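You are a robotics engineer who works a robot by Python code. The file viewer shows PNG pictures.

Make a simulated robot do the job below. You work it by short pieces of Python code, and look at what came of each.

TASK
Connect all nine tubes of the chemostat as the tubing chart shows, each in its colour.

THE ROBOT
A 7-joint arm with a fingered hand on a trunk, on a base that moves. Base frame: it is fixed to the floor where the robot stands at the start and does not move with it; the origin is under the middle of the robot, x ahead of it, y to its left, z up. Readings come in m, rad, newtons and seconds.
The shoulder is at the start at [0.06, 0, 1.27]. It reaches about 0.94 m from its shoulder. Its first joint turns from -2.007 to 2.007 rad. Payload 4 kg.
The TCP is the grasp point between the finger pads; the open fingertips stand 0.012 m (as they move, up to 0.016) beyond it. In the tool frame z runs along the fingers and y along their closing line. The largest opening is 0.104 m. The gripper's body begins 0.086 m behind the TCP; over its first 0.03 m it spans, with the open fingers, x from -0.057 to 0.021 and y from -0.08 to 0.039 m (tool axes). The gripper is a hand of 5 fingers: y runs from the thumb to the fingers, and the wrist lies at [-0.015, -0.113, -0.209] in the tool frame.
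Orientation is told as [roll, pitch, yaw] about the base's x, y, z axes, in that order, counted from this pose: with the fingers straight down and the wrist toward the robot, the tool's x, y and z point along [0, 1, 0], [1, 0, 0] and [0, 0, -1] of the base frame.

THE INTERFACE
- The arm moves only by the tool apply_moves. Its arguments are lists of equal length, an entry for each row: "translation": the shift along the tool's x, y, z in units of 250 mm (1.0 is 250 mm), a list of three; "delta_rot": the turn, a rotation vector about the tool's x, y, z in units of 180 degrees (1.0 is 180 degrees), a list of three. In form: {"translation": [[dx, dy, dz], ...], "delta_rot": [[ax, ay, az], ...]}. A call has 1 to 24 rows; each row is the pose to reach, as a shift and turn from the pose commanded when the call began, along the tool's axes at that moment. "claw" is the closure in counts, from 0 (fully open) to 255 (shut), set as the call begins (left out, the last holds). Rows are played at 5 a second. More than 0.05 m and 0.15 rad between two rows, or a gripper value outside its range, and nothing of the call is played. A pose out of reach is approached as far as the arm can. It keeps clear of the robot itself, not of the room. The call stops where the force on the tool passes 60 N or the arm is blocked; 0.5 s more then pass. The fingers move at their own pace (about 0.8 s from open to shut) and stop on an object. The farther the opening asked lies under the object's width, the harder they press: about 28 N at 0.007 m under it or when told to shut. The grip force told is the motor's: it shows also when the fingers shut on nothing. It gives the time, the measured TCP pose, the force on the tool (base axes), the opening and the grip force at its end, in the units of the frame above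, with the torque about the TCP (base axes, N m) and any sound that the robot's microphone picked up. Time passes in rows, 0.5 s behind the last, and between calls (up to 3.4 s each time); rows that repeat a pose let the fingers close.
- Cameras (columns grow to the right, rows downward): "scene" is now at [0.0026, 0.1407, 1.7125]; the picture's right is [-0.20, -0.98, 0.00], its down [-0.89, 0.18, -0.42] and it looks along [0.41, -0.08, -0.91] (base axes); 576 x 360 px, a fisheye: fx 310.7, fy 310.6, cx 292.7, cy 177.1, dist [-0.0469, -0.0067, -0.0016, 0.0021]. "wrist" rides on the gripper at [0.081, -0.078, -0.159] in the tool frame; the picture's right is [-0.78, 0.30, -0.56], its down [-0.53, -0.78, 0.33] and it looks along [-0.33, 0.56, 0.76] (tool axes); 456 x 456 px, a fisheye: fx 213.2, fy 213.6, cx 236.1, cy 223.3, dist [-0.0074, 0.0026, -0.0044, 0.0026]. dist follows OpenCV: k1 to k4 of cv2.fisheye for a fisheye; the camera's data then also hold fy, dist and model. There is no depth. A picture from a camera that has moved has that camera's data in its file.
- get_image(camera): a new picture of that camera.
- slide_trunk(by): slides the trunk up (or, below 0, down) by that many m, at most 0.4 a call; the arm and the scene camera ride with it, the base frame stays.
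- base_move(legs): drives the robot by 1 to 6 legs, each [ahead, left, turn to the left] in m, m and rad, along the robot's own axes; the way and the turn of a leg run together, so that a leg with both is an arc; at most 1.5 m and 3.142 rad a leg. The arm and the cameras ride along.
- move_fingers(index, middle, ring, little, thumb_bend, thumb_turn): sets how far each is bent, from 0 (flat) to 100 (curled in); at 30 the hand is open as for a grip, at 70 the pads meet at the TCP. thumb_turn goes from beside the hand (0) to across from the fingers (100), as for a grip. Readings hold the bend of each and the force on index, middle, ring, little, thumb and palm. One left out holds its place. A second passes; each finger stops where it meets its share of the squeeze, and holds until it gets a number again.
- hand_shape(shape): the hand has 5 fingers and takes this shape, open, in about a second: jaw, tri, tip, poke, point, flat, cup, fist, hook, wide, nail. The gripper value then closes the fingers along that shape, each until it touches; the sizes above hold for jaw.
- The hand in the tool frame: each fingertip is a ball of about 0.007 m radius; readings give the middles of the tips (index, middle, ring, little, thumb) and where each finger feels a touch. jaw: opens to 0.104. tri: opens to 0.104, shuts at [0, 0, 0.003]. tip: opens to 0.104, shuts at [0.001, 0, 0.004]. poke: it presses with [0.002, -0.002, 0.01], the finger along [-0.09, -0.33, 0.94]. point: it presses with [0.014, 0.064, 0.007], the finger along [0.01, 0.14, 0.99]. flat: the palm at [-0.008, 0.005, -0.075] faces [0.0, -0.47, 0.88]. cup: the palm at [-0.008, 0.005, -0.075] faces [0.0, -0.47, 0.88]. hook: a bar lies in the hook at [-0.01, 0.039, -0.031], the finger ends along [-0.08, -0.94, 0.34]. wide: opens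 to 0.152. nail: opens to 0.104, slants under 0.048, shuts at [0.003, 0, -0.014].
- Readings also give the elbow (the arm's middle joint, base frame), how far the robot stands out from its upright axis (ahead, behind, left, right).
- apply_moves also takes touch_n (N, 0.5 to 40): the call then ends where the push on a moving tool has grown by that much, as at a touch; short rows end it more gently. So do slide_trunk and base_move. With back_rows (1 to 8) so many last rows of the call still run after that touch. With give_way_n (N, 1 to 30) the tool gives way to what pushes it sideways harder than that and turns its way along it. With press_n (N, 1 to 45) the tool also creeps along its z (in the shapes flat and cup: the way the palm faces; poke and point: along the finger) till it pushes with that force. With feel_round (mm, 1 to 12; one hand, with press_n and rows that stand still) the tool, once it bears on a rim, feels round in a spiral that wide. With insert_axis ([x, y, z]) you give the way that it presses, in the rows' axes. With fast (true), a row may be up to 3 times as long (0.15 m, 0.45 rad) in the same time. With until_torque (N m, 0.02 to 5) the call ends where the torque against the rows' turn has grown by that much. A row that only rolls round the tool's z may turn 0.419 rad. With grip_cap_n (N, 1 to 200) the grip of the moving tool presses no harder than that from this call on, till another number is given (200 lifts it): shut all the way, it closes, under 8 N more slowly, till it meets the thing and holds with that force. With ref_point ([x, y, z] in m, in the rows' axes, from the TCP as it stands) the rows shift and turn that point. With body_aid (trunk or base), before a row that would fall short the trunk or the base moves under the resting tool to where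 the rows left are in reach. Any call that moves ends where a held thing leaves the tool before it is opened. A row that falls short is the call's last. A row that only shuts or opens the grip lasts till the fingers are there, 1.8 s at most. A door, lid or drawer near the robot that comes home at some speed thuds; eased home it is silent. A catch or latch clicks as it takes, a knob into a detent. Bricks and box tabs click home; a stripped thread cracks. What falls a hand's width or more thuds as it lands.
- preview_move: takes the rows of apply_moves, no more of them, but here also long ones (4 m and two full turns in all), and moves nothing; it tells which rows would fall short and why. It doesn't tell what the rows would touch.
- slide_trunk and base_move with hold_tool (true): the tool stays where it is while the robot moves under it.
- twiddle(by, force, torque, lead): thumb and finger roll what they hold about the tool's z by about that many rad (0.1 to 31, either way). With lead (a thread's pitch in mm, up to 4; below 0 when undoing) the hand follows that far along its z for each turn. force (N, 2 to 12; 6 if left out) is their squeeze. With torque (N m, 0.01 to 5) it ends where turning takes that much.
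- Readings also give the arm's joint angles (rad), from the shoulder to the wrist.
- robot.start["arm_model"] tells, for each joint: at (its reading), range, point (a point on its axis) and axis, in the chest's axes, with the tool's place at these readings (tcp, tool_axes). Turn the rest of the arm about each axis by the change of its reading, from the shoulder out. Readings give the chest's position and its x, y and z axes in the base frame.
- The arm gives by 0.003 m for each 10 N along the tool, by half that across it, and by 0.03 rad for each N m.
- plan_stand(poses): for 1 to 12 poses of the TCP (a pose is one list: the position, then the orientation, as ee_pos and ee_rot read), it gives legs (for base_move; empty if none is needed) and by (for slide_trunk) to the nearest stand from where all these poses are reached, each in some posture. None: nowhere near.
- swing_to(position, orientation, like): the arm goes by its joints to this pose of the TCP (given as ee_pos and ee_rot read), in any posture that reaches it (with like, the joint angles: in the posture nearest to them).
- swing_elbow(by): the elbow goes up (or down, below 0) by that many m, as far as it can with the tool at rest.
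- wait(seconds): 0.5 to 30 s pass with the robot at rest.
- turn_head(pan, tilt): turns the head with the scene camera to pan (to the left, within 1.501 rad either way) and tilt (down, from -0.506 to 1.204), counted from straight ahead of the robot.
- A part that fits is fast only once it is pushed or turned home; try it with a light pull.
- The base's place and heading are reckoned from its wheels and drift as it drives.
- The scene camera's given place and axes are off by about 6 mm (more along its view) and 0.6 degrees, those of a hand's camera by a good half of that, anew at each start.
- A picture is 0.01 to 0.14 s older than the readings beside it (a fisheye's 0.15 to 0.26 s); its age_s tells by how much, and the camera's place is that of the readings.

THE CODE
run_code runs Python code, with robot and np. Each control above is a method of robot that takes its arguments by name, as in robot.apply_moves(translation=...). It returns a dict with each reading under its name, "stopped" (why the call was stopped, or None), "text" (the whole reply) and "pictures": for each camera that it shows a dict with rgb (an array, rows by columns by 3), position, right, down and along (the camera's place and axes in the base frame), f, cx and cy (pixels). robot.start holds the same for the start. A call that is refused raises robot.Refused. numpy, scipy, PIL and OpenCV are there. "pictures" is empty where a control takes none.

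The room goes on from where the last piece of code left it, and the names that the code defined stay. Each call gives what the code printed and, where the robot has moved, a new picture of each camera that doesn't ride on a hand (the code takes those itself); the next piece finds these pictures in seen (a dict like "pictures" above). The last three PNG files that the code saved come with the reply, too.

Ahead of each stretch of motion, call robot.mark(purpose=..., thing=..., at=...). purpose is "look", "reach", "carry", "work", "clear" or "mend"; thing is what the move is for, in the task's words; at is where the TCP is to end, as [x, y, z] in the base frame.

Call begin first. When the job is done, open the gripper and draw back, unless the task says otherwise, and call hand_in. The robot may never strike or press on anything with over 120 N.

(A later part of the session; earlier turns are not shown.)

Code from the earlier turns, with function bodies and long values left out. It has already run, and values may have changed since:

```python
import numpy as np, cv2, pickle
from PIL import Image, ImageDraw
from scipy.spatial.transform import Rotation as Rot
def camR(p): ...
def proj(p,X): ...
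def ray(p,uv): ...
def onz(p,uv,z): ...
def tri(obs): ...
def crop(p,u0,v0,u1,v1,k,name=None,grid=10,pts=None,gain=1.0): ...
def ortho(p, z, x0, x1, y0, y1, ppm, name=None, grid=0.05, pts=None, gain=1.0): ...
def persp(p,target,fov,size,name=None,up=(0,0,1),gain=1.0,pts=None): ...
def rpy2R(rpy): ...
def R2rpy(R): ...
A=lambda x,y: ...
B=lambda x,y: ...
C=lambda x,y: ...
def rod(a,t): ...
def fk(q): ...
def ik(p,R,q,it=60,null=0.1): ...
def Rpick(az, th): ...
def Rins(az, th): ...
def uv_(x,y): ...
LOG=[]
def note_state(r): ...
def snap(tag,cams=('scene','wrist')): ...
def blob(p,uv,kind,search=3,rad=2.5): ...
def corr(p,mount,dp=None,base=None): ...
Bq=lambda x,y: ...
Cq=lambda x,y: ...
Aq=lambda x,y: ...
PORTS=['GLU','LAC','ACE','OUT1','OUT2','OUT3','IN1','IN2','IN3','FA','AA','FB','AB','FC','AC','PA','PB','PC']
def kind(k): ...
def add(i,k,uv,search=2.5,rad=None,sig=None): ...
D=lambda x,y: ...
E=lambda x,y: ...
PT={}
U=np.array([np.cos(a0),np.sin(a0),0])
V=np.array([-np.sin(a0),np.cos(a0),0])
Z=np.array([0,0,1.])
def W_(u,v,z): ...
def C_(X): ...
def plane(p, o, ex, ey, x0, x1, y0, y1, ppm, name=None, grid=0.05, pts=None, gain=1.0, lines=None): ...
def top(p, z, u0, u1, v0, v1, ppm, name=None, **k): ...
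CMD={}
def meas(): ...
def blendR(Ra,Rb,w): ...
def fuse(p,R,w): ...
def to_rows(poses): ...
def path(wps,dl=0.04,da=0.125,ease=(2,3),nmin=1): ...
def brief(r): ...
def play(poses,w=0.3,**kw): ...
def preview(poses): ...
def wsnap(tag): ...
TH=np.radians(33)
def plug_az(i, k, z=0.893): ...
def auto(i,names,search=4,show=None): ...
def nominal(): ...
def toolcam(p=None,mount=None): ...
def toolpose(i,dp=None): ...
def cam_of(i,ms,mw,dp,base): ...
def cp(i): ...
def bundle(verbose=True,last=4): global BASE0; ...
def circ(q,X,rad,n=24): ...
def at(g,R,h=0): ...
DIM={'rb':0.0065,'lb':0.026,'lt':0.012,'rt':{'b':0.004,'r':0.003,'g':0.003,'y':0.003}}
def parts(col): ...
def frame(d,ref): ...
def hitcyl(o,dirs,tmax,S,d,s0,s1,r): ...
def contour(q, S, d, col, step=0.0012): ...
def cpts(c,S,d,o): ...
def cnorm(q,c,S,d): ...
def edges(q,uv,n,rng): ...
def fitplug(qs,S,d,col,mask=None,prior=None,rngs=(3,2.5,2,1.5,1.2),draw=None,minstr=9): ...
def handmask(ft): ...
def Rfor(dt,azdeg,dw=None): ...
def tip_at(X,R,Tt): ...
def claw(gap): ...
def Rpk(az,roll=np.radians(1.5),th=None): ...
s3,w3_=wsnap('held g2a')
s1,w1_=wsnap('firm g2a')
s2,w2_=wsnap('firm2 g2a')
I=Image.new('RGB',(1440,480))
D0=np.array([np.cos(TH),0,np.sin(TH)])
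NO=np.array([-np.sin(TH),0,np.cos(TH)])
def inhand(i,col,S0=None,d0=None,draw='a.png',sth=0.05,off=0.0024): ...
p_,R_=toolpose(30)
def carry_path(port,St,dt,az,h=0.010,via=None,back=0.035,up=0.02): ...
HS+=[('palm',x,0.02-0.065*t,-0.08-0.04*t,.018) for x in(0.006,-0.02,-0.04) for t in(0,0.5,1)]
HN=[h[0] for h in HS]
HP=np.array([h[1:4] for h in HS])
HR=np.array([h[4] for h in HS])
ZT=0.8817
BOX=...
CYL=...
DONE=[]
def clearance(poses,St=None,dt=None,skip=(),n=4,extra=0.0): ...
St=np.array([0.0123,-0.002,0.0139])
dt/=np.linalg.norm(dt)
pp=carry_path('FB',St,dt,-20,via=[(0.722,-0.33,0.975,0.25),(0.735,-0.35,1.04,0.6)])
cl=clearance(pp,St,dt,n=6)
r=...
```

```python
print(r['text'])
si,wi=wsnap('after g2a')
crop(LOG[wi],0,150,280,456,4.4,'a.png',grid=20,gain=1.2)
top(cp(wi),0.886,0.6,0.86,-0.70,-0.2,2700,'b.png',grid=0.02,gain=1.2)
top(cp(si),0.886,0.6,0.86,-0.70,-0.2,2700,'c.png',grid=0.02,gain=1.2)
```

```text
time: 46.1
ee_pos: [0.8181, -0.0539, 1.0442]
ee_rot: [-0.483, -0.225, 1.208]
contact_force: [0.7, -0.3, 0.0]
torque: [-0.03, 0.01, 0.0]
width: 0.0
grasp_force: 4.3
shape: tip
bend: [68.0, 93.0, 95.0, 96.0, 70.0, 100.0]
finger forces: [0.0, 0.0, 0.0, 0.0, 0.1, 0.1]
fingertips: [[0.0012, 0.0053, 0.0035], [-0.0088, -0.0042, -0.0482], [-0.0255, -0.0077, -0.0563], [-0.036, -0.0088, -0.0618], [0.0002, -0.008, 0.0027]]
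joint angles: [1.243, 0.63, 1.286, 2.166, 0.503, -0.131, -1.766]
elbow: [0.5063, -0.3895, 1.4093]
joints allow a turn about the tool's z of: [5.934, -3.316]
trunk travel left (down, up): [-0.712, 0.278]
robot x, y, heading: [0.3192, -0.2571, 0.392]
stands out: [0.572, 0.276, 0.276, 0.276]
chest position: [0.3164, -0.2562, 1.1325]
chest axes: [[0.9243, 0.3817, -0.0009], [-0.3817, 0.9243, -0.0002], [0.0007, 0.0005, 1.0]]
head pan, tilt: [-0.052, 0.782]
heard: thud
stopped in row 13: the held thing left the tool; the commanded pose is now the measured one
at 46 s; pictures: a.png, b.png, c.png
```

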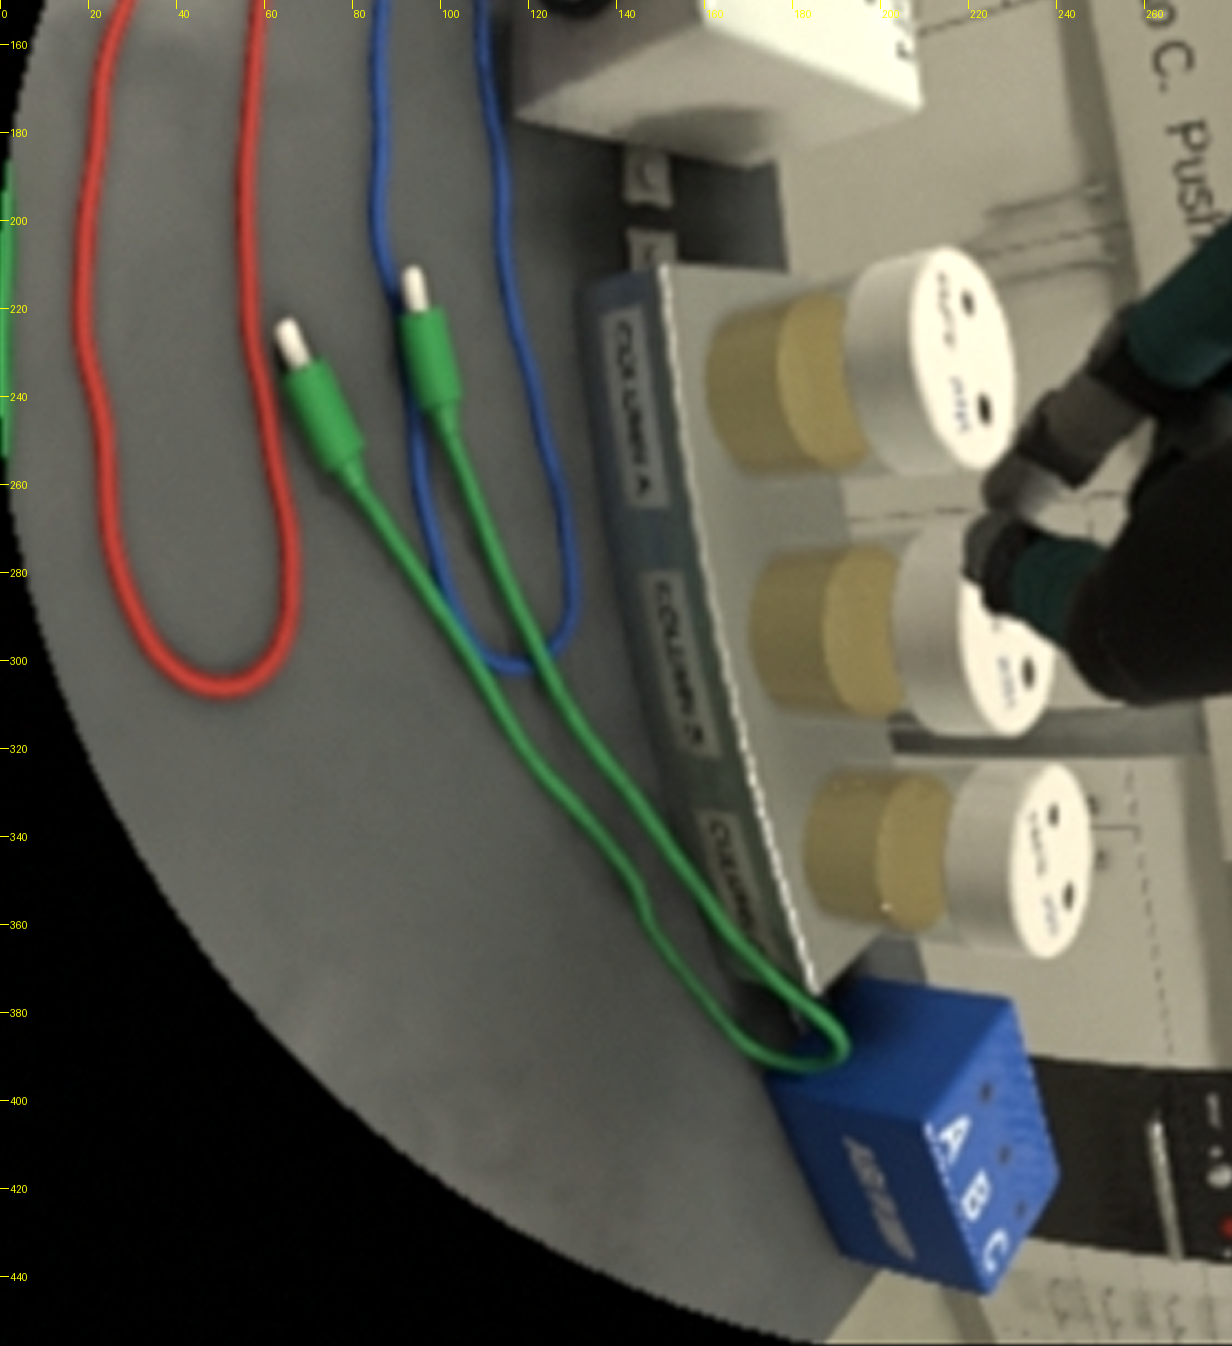

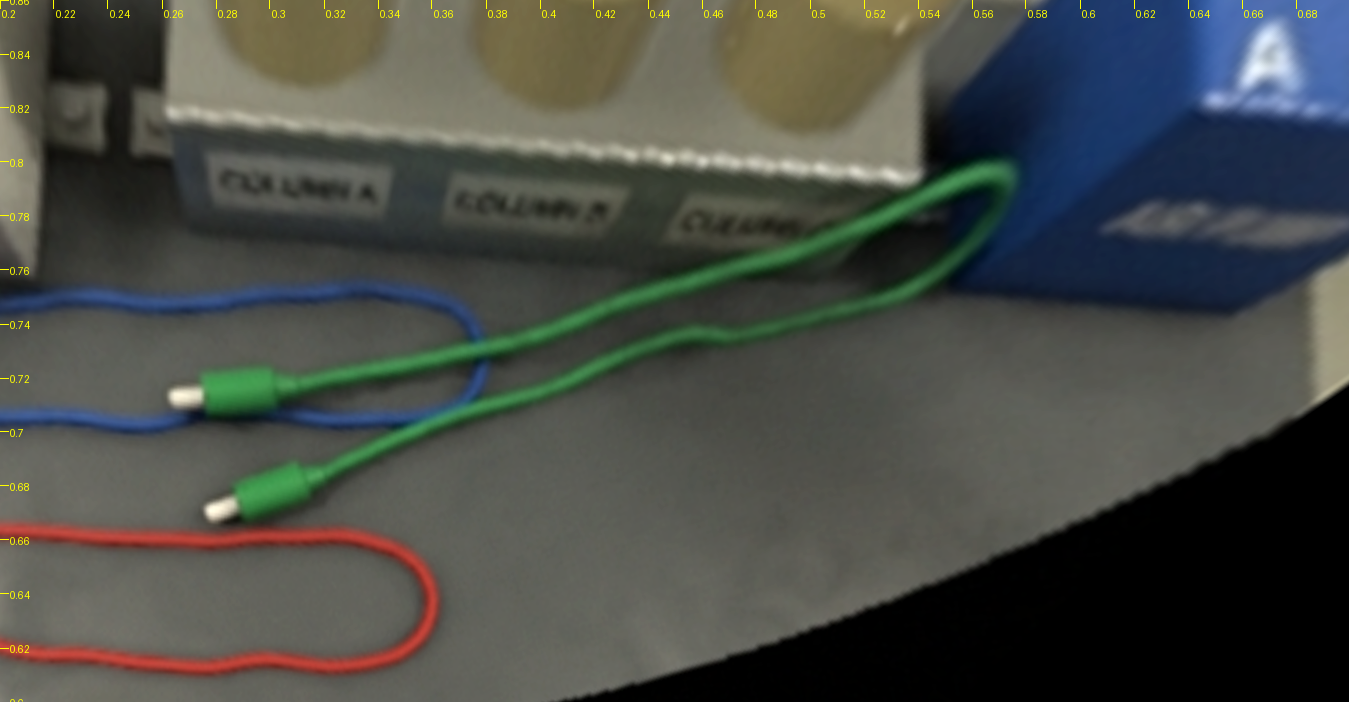

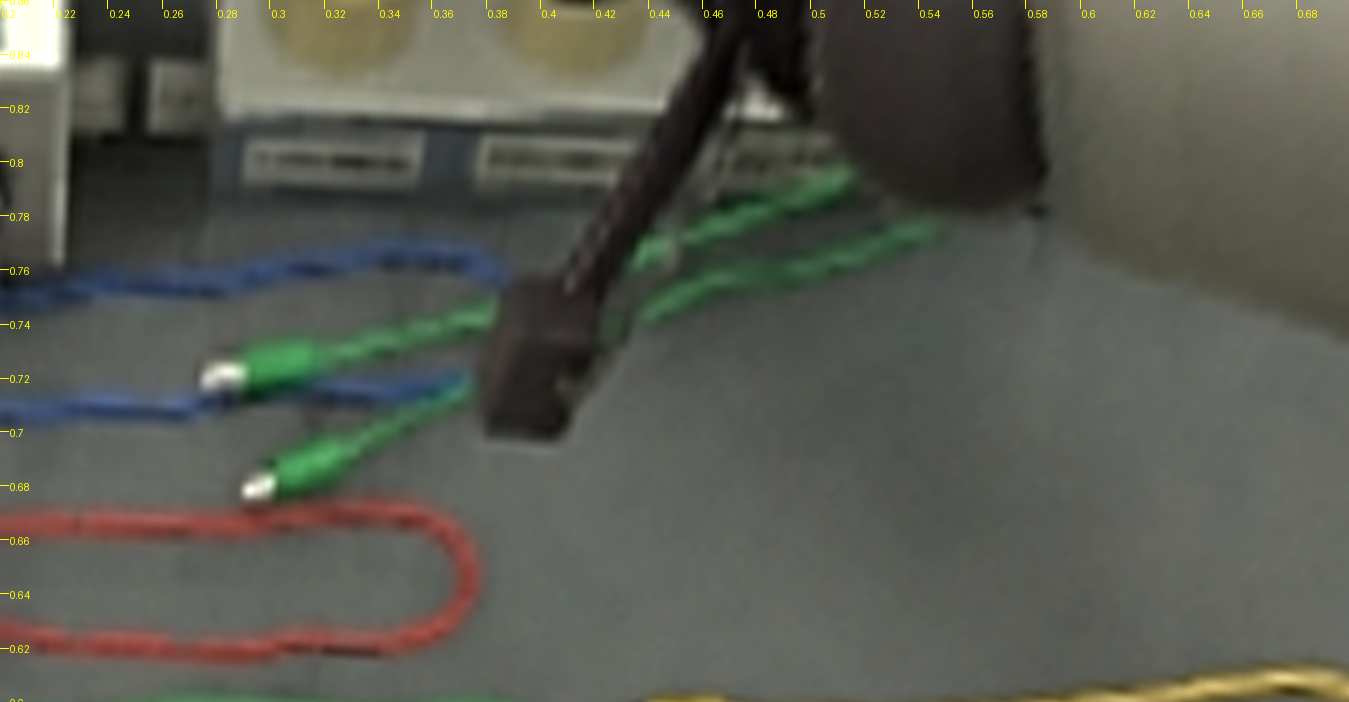

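```python
r=note_state(robot.wait(seconds=1.0)); brief(r)
si,wi=wsnap('after g2a 2')
crop(LOG[wi],0,150,280,456,4.4,'a.png',grid=20,gain=1.2,pts=proj(cp(wi),[PT[k] for k in PORTS]))
top(cp(wi),0.886,0.6,0.86,-0.70,-0.2,2700,'b.png',grid=0.02,gain=1.2)
top(cp(si),0.886,0.6,0.86,-0.70,-0.2,2700,'c.png',grid=0.02,gain=1.2)
```

```text
t 47.1 uvz [ 0.7402 -0.3524  1.044 ] F(uvz) [ 0.  -0.8 -0.3] w 0.0 g 12.2 ff [0.1, 0.1, 0.0, 0.1, 0.1, 0.0] q [ 1.24  0.63  1.29  2.17  0.5  -0.13 -1.76] stop None ['mean force: [-0.11, 0.02, 0.11]']
at 48 s; pictures: scene, a.png, b.png, c.png
```

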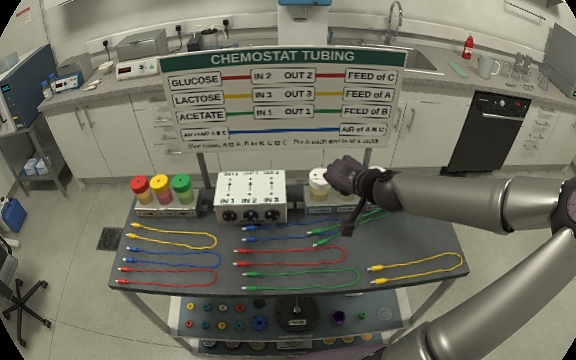

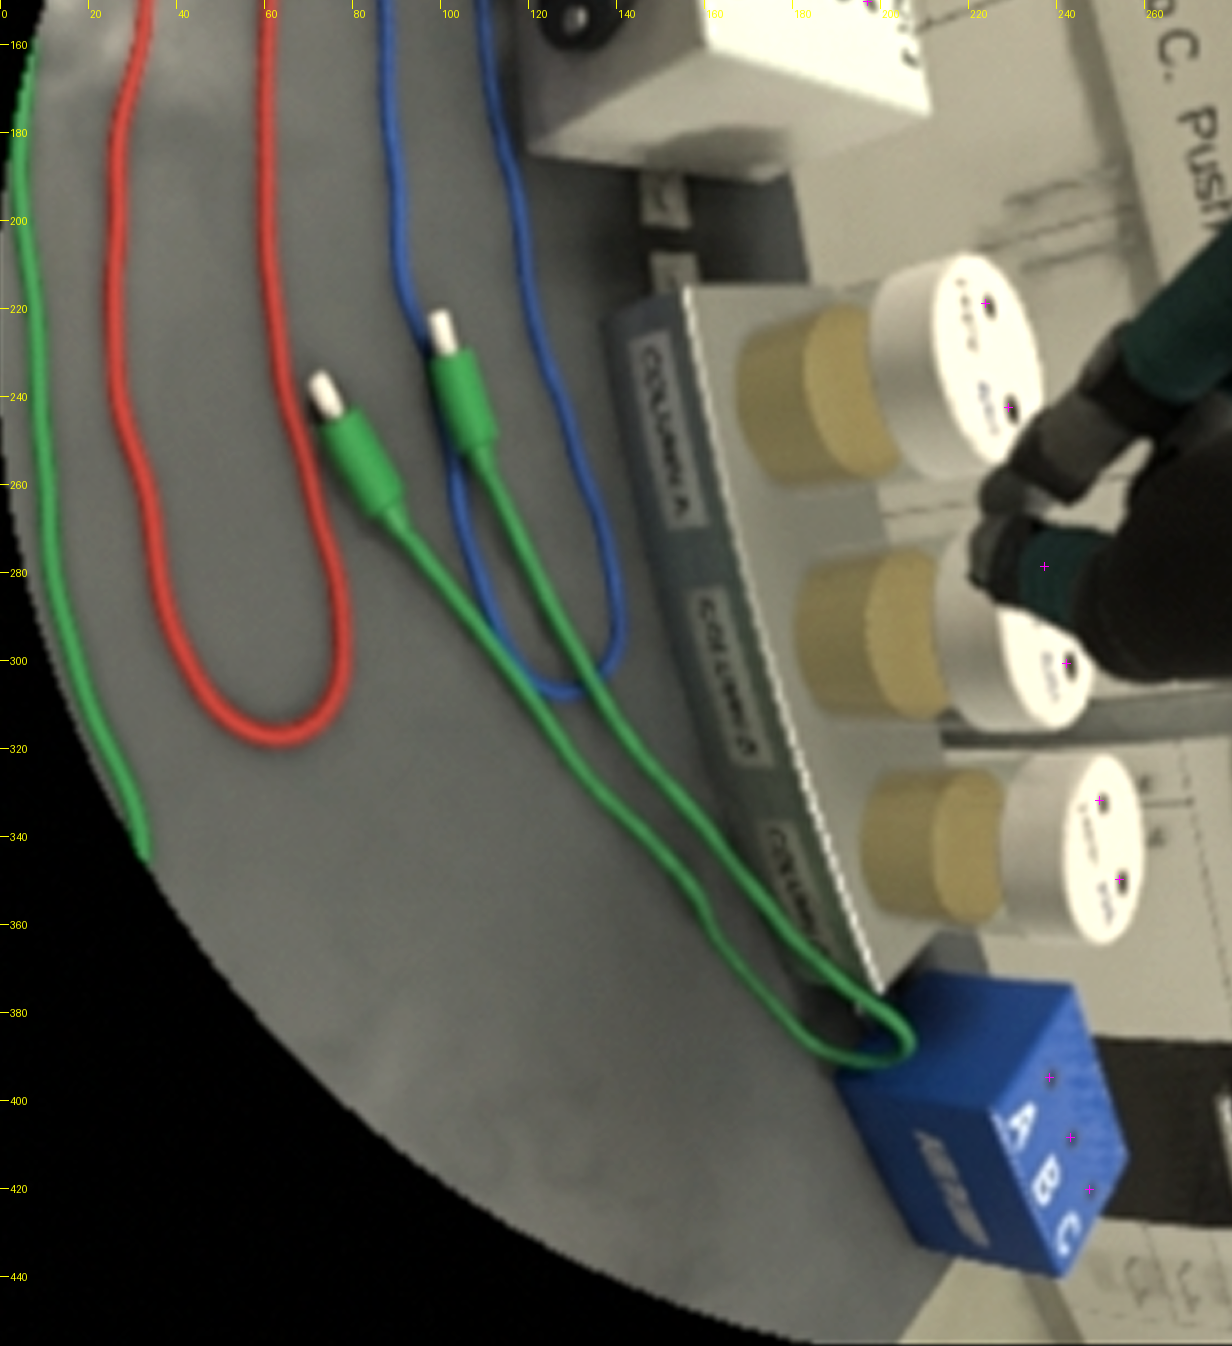

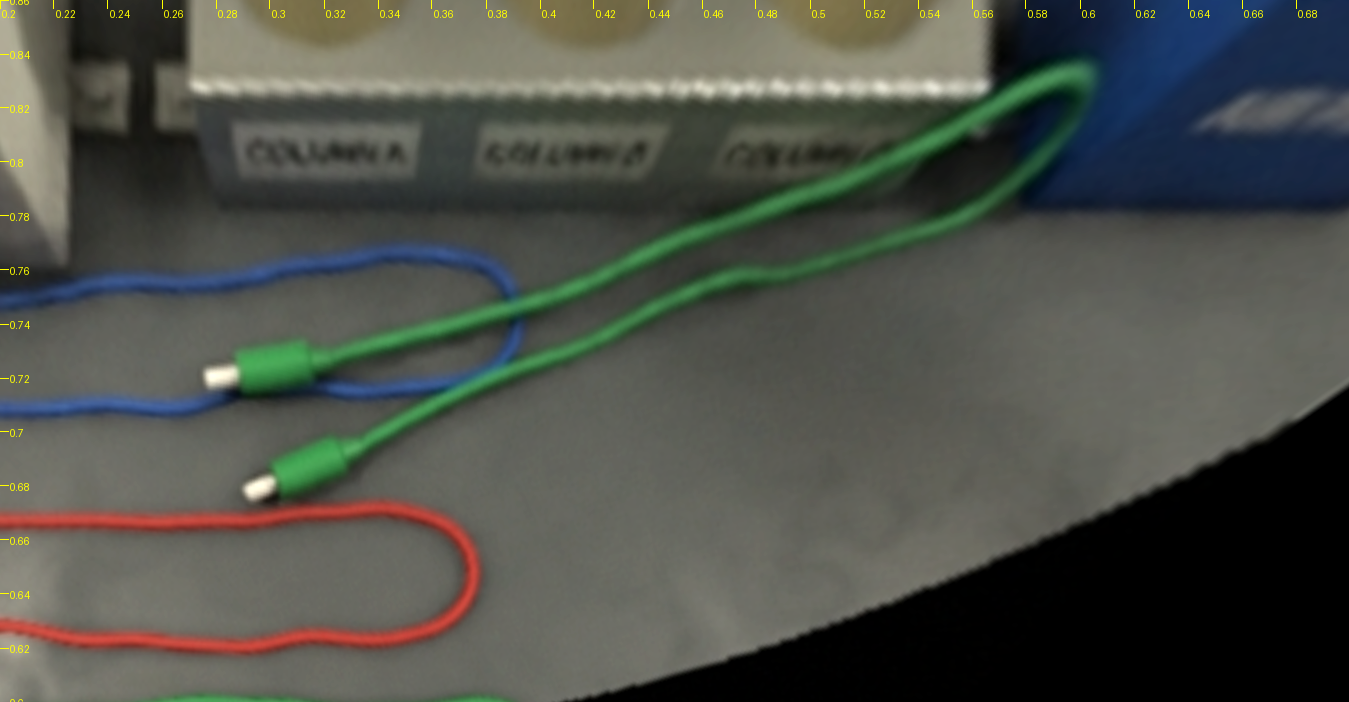

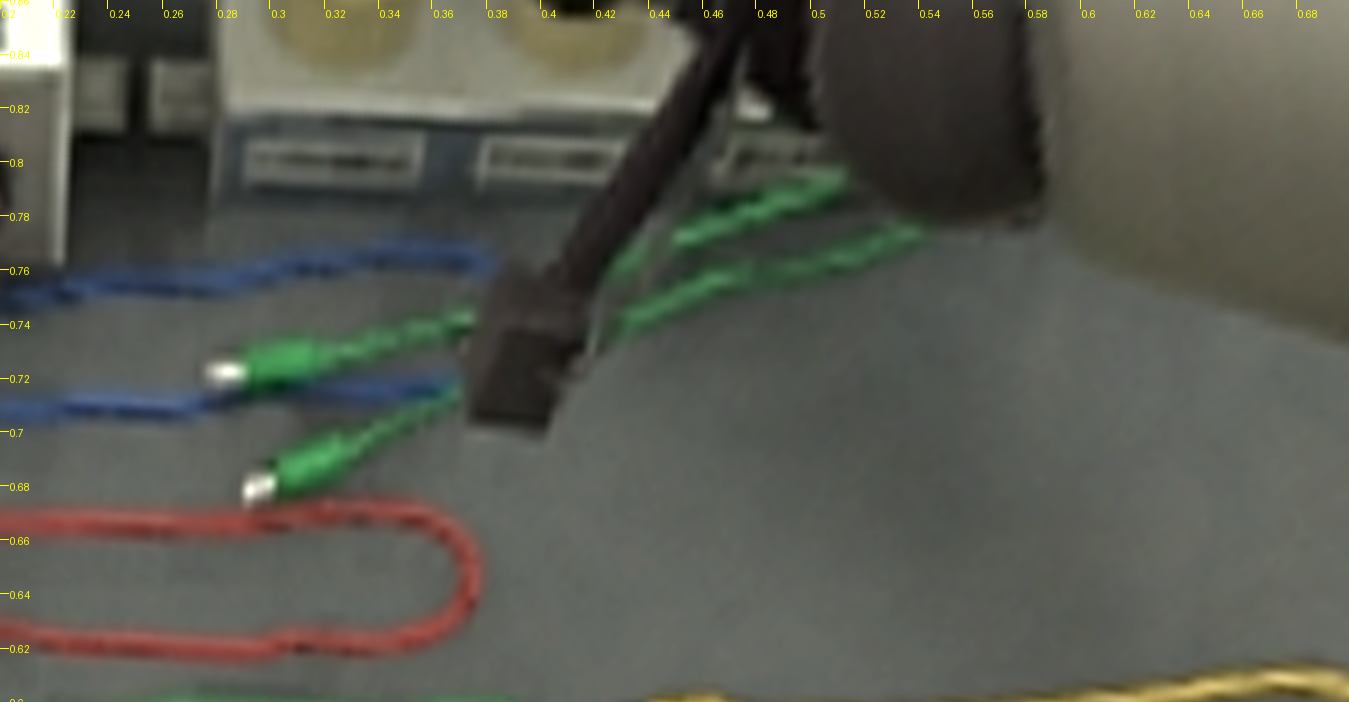

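```python
clearance([(CMD['p'],CMD['R'])],extra=0.05)
robot.mark(purpose='mend',thing='grip for the tube ends')
r=note_state(robot.hand_shape(shape='tri')); print(r['fingertips'],r['bend'],r['width'])
r=play([(CMD['p'],CMD['R'])]*2,claw=claw(0.022)); print(r['fingertips'],r['bend'],r['width'])
si,wi=wsnap('tri')
ft=np.array(r['fingertips']); tc=toolcam()
crop(LOG[wi],190,190,320,320,8,'a.png',gain=1.8,pts=proj(tc,ft))
crop(LOG[si],300,135,400,235,10,'b.png',gain=1.3)
```

```text
clearance: ['vA/itip row0 47mm', 'vB/itip row0 82mm', 'chart/itip row0 103mm', 'pump/itip row0 113mm']
[[0.0067, 0.0495, 0.0049], [-0.0082, 0.0504, 0.0039], [-0.0247, -0.007, -0.0571], [-0.036, -0.0079, -0.063], [0.0003, -0.056, 0.0021]] [35.0, 37.0, 96.0, 97.0, 34.0, 98.0] 0.0932
t 51.4 uvz [ 0.7401 -0.3523  1.044 ] F(uvz) [ 0.   0.  -0.6] w 0.0236 g 0.1 ff [0.0, 0.1, 0.0, 0.0, 0.0, 0.1] q [ 1.24  0.63  1.29  2.17  0.5  -0.13 -1.76] stop None ['mean force: [0.06, -0.16, -0.2]']
   err mm [-0.3 -0.3 -0.2] mrad [ 1.   2.7 -2.3]
[[0.0079, 0.0182, 0.004], [-0.0085, 0.0179, 0.004], [-0.0253, -0.0068, -0.056], [-0.0363, -0.0083, -0.0619], [0.0003, -0.0185, 0.0017]] [62.0, 62.0, 95.0, 96.0, 61.0, 100.0] 0.0236
at 51 s; pictures: scene, a.png, b.png
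```

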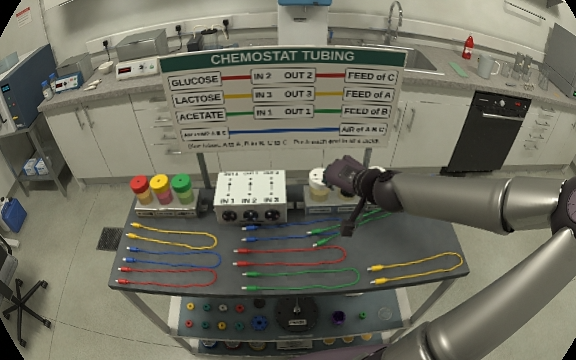

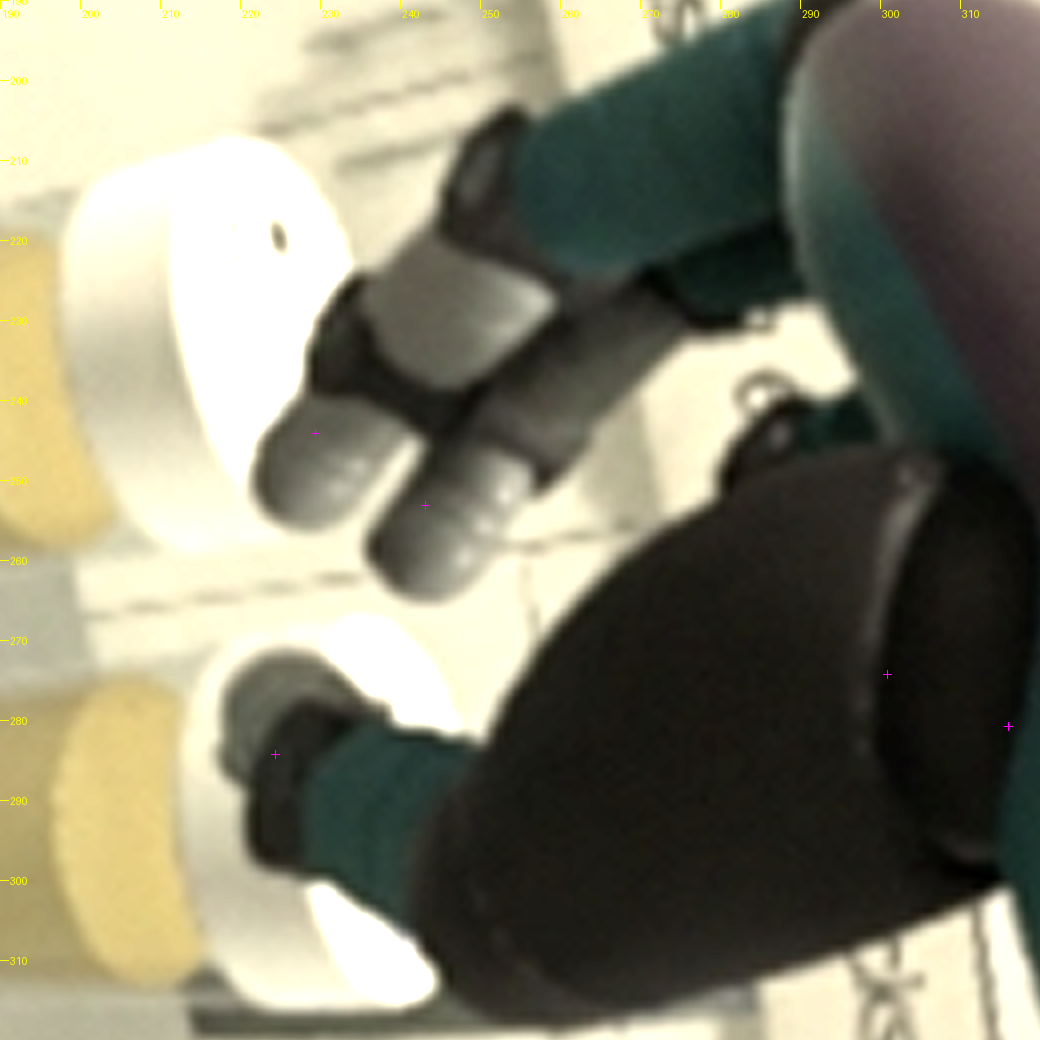

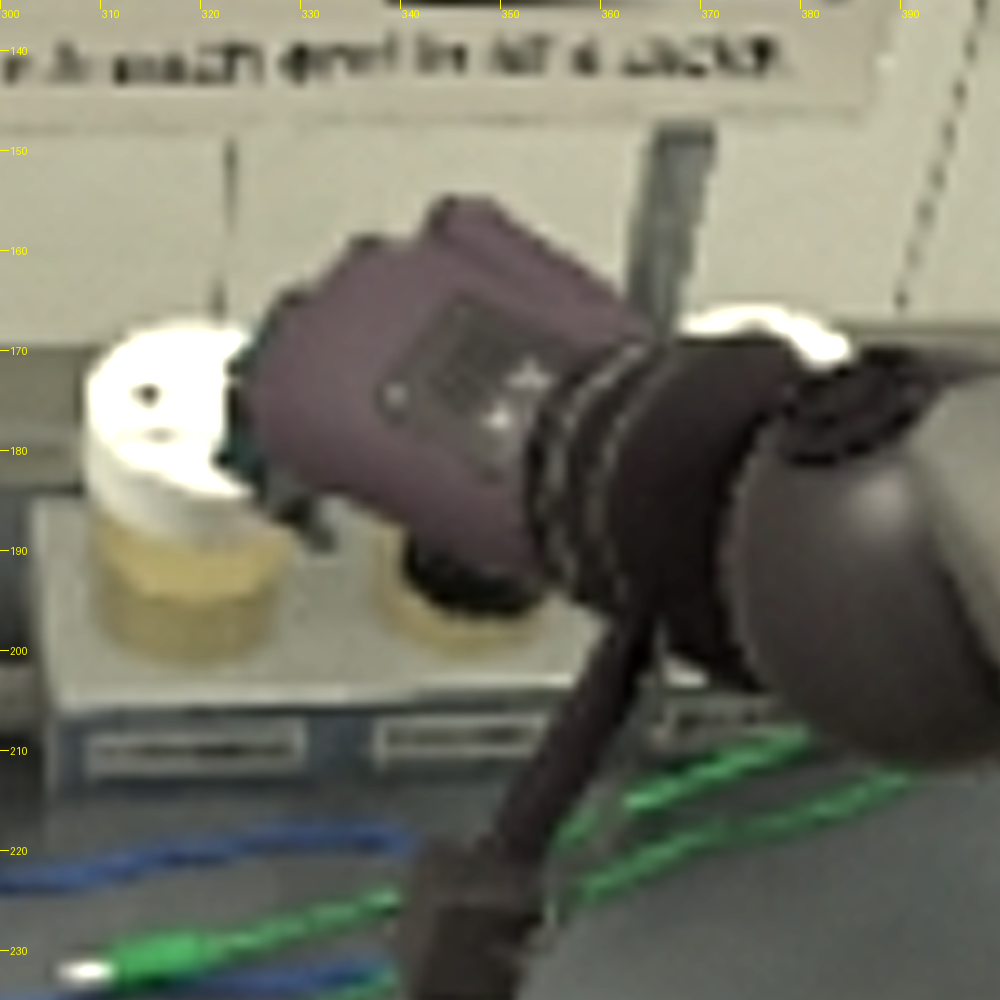

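```python
HS=[('itip',0.0079,0.0125,0.004,.0078),('idip',0.0085,0.021,-0.011,.0088),('ipip',0.009,0.029,-0.03,.01),('iprox',0.009,0.03,-0.05,.0105),('imcp',0.009,0.03,-0.07,.012),
('ttip',0,-0.014,0.003,.0088),('tip_',0,-0.02,-0.015,.009),('tprox',0,-0.025,-0.031,.0095),('tmcp',0,-0.03,-0.048,.013),('tmeta',0,-0.03,-0.068,.017),('tbase',0,-0.027,-0.09,.014),
('mtip',-0.0085,0.0125,0.004,.0078),('mdip',-0.009,0.021,-0.011,.0088),('mpip',-0.01,0.029,-0.03,.01),('rpip',-0.028,0.016,-0.032,.01),('rdip',-0.027,-0.006,-0.042,.009),('lpip',-0.043,0.012,-0.045,.009),('ldip',-0.04,-0.005,-0.052,.008),
('mmcp',-0.01,0.03,-0.07,.012),('rmcp',-0.03,0.028,-0.072,.012),('lmcp',-0.046,0.022,-0.078,.012),
('fl1',-0.015,-0.065,-0.145,.04),('fl2',-0.015,-0.09,-0.18,.045),('wrist',-0.015,-0.113,-0.209,.055),('cam',0.085,-0.084,-0.168,.025),('camarm',0.045,-0.087,-0.172,.014)]
HS+=[('palm',x,0.02-0.065*t,-0.08-0.04*t,.018) for x in(0.006,-0.02,-0.04) for t in(0,0.5,1)]
HN=[h[0] for h in HS]; HP=np.array([h[1:4] for h in HS]); HR=np.array([h[4] for h in HS])
TH=np.radians(9); D0=np.array([np.cos(TH),0,np.sin(TH)]); NO=np.array([-np.sin(TH),0,np.cos(TH)])
G=np.array([0.0,-0.0004,0.0035]); SG=0.0175; ZL=0.8883
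def Rpk(d,roll=np.radians(-3.5),th=None):
    d=np.array(d)/np.linalg.norm(d); az=np.arctan2(d[1],d[0]); el=np.arcsin(d[2])
    R=Rpick(az,(TH if th is None else th)+el)
    return Rot.from_rotvec(roll*d).as_matrix()@R
def handmask(ft):
    tc=toolcam(); ci,cm,ct=proj(tc,np.array(ft)[[0,1,4]])
    def m(q,c,uv):
        if q['cam']!='wrist': return c[:,0]>-0.006
        k=(np.linalg.norm(uv-ci,axis=1)>9.5)&(np.linalg.norm(uv-cm,axis=1)>9.5)&(np.linalg.norm(uv-ct,axis=1)>11.5)
        rel=uv-ct; k&=~((rel[:,0]>0)&(rel[:,1]>-7)&(rel[:,1]<30)); k&=~((uv[:,0]>ci[0])&(uv[:,1]<ci[1]+2+0.6*(uv[:,0]-ci[0])))
        k&=~(uv[:,0]>251)
        return k
    return m
def lying(i,S0,d0,col,draw='a.png',z=None,sz=0.0005,sd_=0.02,mask=True):
    z=ZL if z is None else z
    prior=lambda S,d: np.array([((S-0.013*d)[2]-z)/sz,d[2]/sd_])
    S,d,sd,c=fitplug([cp(i)],S0,d0,col,mask=handmask(LOG[i]['st']['fingertips']) if mask else None,prior=prior,draw=draw,rngs=(4,3,2,1.5,1.2))
    dc=C_(d); print('lying S',C_(S),'az %.1f'%np.degrees(np.arctan2(dc[1],dc[0])),'el %.1f'%np.degrees(np.arcsin(d[2])),'cost %.2f'%c)
    return S,d
S,d=lying(6,PT['r2a']-0.006*V,V,'r',draw=None,mask=False) if False else (PT['r2a']-0.006*V,V.copy())
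Rp=Rpk(d); print((Rp@[0,1,0])[2])
g=S-SG*d; g[2]=0.8915
robot.mark(purpose='reach',thing='red tube, first end',at=(g-Rp@G).tolist())
Rc=CMD['R']
pp=path([(W_(0.685,-0.16,0.99),blendR(Rc,Rp,0.8)),at(g,Rp,0.028)])
clearance(pp,extra=0.005); r=preview(pp)
if 'every row is in reach' in r['text']:
    r=play(pp,claw=claw(0.022)); print(r['fingertips'])
    si,wi=wsnap('hover r2a')
    crop(LOG[wi],0,0,456,456,2.6,'b.png',grid=20,pts=proj(cp(wi),[PT[k] for k in PT]))
    S,d=lying(wi,S,d,'r')
```

```text
0.061048539534856866
clearance: ['table/ttip row10 28mm', 'pump/ipip row8 51mm', 'vA/itip row0 57mm', 'vB/mtip row0 73mm']
11 rows; every row is in reach
fingertips at the last pose, as now bent (base frame): [[0.673, 0.163, 0.923], [0.679, 0.147, 0.92], [0.662, 0.114, 0.975], [0.665, 0.102, 0.98], [0.642, 0.142, 0.921]]
t 54.9 uvz [ 0.6674 -0.1038  0.9255] F(uvz) [ 0.5  0.1 -0.1] w 0.0242 g 0.1 ff [0.0, 0.0, 0.0, 0.0, 0.0, 0.1] q [ 0.23  0.87  1.03  2.1   1.11 -0.89 -0.95] stop None []
   err mm [0.6 0.6 2.5] mrad [-3.1  2.1 -5.1]
[[0.0079, 0.0182, 0.004], [-0.0085, 0.0179, 0.004], [-0.0253, -0.0068, -0.056], [-0.0363, -0.0083, -0.0619], [-0.001, -0.019, 0.0024]]
lying S [ 0.6668 -0.0862  0.8879] az 89.3 el -1.2 cost 0.68
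at 55 s; pictures: scene, b.png, a.png
```

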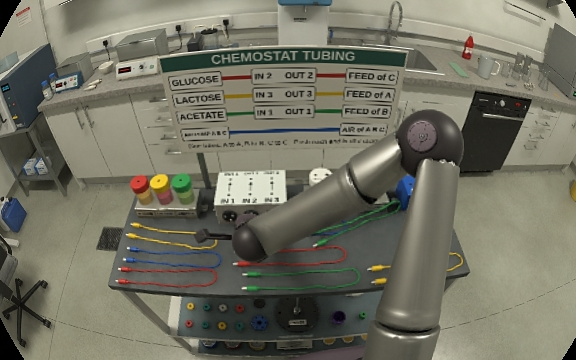

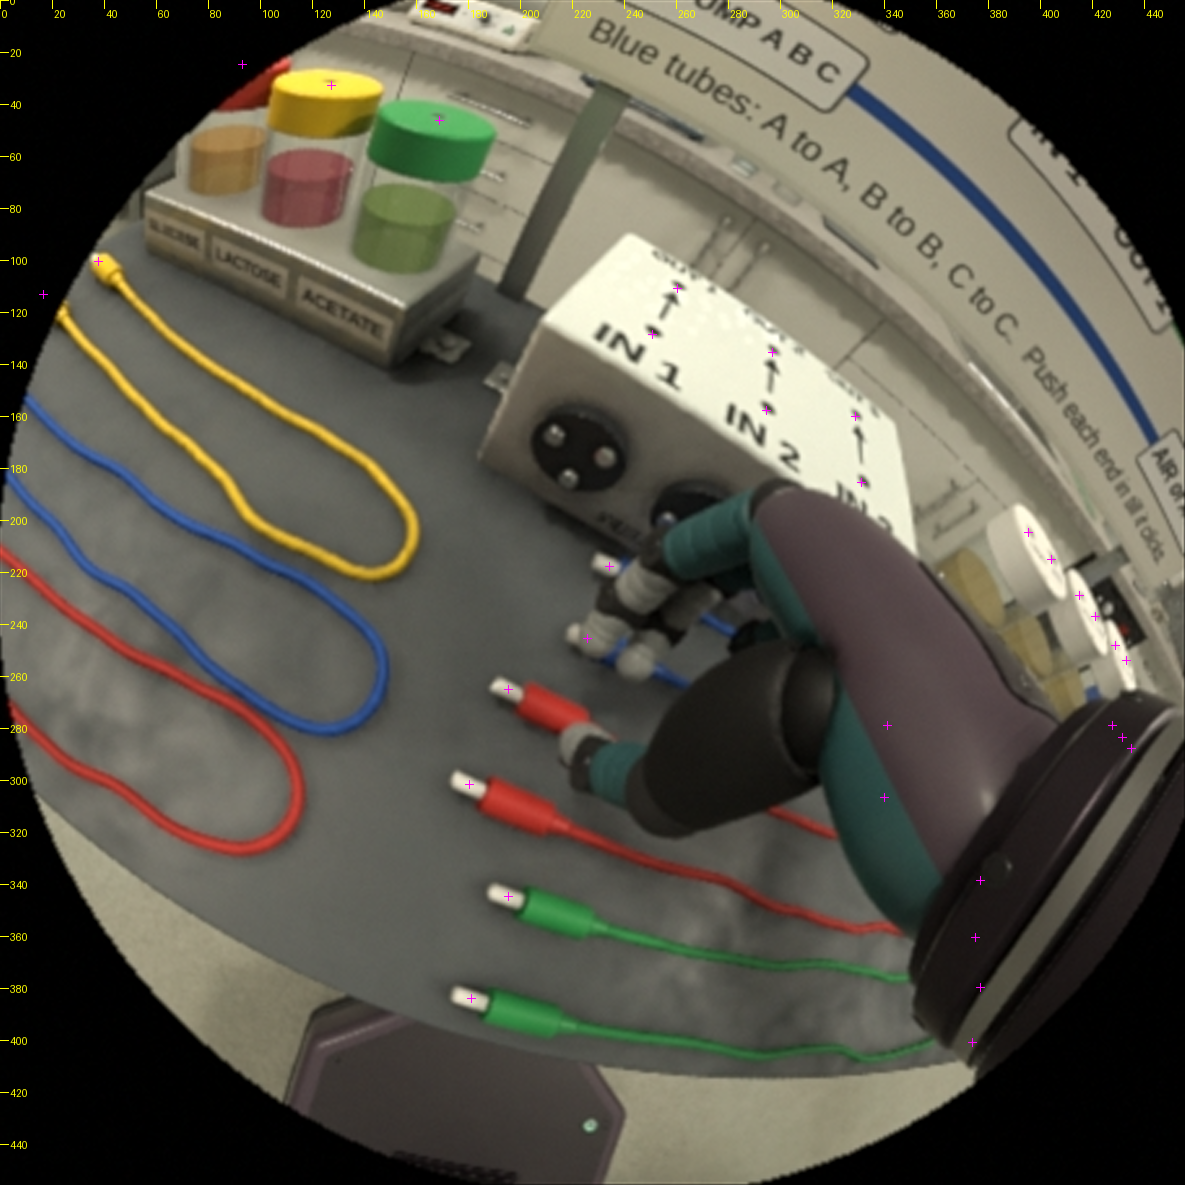

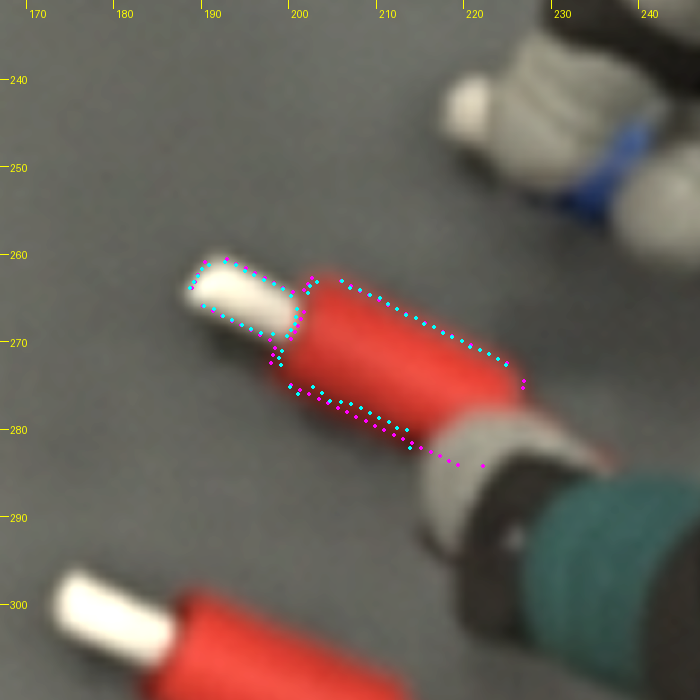

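```python
auto(wi,['LAC','ACE','OUT1','OUT2','OUT3','IN1','IN2','IN3','r2a','r2b','g1a','g1b'],search=2.5)
SD=bundle(last=2)
for k in ['r2a','OUT2','OUT1','IN1','ACE','GLU','FC','PC']: print(k,C_(PT[k]),np.round(SD[k]*1000,1))
S,d=lying(wi,S,d,'r',draw=None); d[2]=0; d/=np.linalg.norm(d)
p_,R_=toolpose(wi); fuse(p_,R_,0.7)
Rp=Rpk(d); g=S-SG*d; g[2]=0.8915
def descend(g,Rp,gap=None,tn=2.5):
    h0=(CMD['p']+CMD['R']@G-g)[2]
    hs=[h for h in (0.045,0.035,0.026,0.018,0.012,0.007) if h<h0-0.003]+[0.004,0.0025,0.0012,0.0,-0.001,-0.002,-0.003]
    kw={} if gap is None else {'claw':claw(gap)}
    r=play([at(g,Rp,h) for h in hs],touch_n=tn,**kw)
    p,R=meas(); print('pinch centre',C_(p+R@G),'off goal mm',np.round(C_(p+R@G-g)*1000,1)); return r
r=descend(g,Rp)
si,wi=wsnap('down r2a')
crop(LOG[wi],180,220,280,320,7,'a.png',gain=1.5)
```

```text
[('LAC', [-0.5, -1.8], 49), ('ACE', [-0.1, -1.9], 39), ('OUT1', [0.2, -0.9], 143), ('OUT2', [0.5, -1.0], 139), ('OUT3', [0.6, -0.7], 123), ('IN1', [0.3, -1.5], 194), ('IN2', [0.6, -1.1], 169), ('IN3', [0.8, -0.7], 150), ('r2a', [-0.9, -0.5], 116), ('r2b', [-0.5, 0.1], 141), ('g1a', [-1.0, -0.1], 137), ('g1b', [-0.7, -0.1], 146)]
cost 82.6 803
scene [0.0008 0.0014 0.0007 0.0026 0.0152 0.0077]
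wrist [ 0.001  -0.0005  0.0105  0.0012  0.0008 -0.0002] [0.0004 0.0005 0.0006 0.0016 0.0012 0.0013]
24 wrist hover g2a 18 rms 0.28 [-0.1 -0.4  1.2 -0.1 -0.9  1.1] []
48 wrist hover r2a 12 rms 0.20 [ 0.3 -0.2 -1.1 -0.7  0.8  0.1] []
tool obs [[-0.4, 0.2], [0.4, -0.4], [0.1, 0.4], [0.2, 0.4], [-0.4, -0.1]]
r2a [ 0.6666 -0.08    0.8888] [0.7 0.7 0.8]
OUT2 [ 0.8593 -0.1224  0.9689] [0.7 0.6 0.7]
OUT1 [ 0.8596 -0.0625  0.9688] [0.8 0.7 0.7]
IN1 [ 0.7995 -0.0622  0.969 ] [0.7 0.6 0.7]
ACE [0.8291 0.0771 1.0038] [1.  1.  0.9]
GLU [0.8295 0.2168 1.0037] [1.2 1.3 1. ]
FC [ 0.8313 -0.4688  1.0029] [0.6 0.5 0.6]
PC [ 0.8269 -0.6834  0.9546] [0.9 0.6 0.7]
lying S [ 0.6666 -0.0863  0.8879] az 89.4 el -1.2 cost 0.72
t 57.7 uvz [ 0.6677 -0.1048  0.893 ] F(uvz) [0.1 0.6 0.9] w 0.0244 g 0.0 ff [0.0, 1.4, 0.0, 0.0, 0.0, 0.0] q [ 0.19  0.96  0.96  2.1   0.98 -0.93 -0.85] stop None ['touch: [-, [-0.0099, 0.0353, 0.0006], -, -, -]']
   err mm [ 1.2 -0.5  1. ] mrad [ 4.1 -2.6 -2.2]
pinch centre [ 0.6676 -0.1043  0.8895] off goal mm [ 1.2 -0.5 -2. ]
at 58 s; pictures: scene, a.png
```

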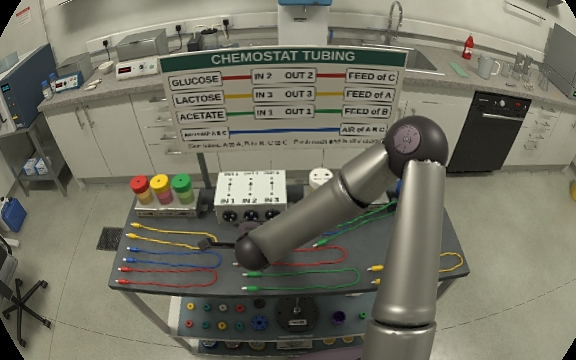

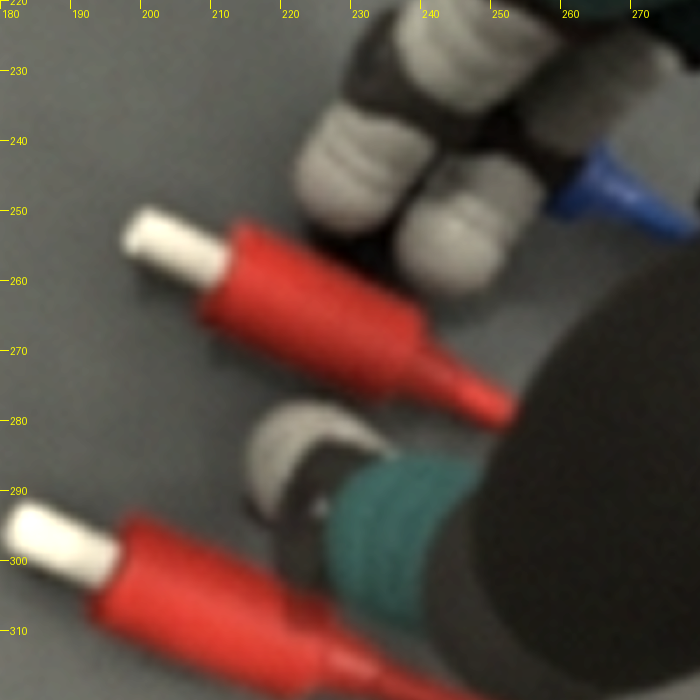

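```python
r=play([(CMD['p']-0.001*U,CMD['R'])]*3,claw=255,grip_cap_n=24); print(r['fingertips'],r['bend'])
s1,w1_=wsnap('closed r2a')
robot.mark(purpose='carry',thing='red tube end to OUT 2',at=(PT['OUT2']+0.02*Z).tolist())
r=play(path([(CMD['p']+0.04*Z,CMD['R'])],dl=0.015,ease=(1,1))); print(r['fingertips'],r['bend'])
s2,w2_=wsnap('lift r2a')
I=Image.new('RGB',(1400,700))
for j,i in enumerate((w1_,w2_)): I.paste(crop(LOG[i],180,220,280,320,7,gain=1.5),(700*j,0))
I.save('a.png')
crop(LOG[s2],200,190,400,300,7,'b.png',gain=1.3)
```

```text
t 58.8 uvz [ 0.6666 -0.106   0.8934] F(uvz) [ 0.6 -0.6  2.2] w 0.0129 g 8.3 ff [1.3, 0.1, 0.0, 0.0, 1.4, 0.0] q [ 0.2   0.97  0.98  2.1   0.98 -0.94 -0.86] stop None ['mean force: [-0.32, 0.01, 1.92]', 'touch: [[0.0079, 0.0022, 0.0063], -, -, -, [-0.0025, -0.0146, 0.0094]]']
   err mm [ 0.7 -1.5  1.1] mrad [ 2.9 -1.8 -1.5]
[[0.0093, 0.0082, 0.0037], [-0.0088, 0.0117, 0.0044], [-0.0253, -0.0068, -0.056], [-0.0363, -0.0083, -0.0619], [-0.0005, -0.0166, 0.002]] [68.0, 67.0, 95.0, 96.0, 62.0, 100.0]
t 60.2 uvz [ 0.6668 -0.105   0.9322] F(uvz) [-0.1 -0.4 -0.1] w 0.004 g 16.8 ff [7.0, 7.7, 0.1, 0.0, 12.5, 0.0] q [ 0.23  0.85  1.04  2.11  1.12 -0.89 -0.94] stop None ['touch: [[0.0079, 0.0022, 0.0055], [-0.0074, 0.0047, 0.0065], -, -, [0.0008, -0.007, 0.0037]]']
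   err mm [ 0.7 -0.1 -0.4] mrad [ 0.9  1.5 -4.1]
[[0.0102, 0.0065, 0.0048], [-0.009, 0.0076, 0.0029], [-0.0258, -0.007, -0.0649], [-0.036, -0.0058, -0.0684], [0.0001, -0.0113, 0.002]] [70.0, 70.0, 100.0, 100.0, 66.0, 100.0]
at 60 s; pictures: scene, a.png, b.png
```

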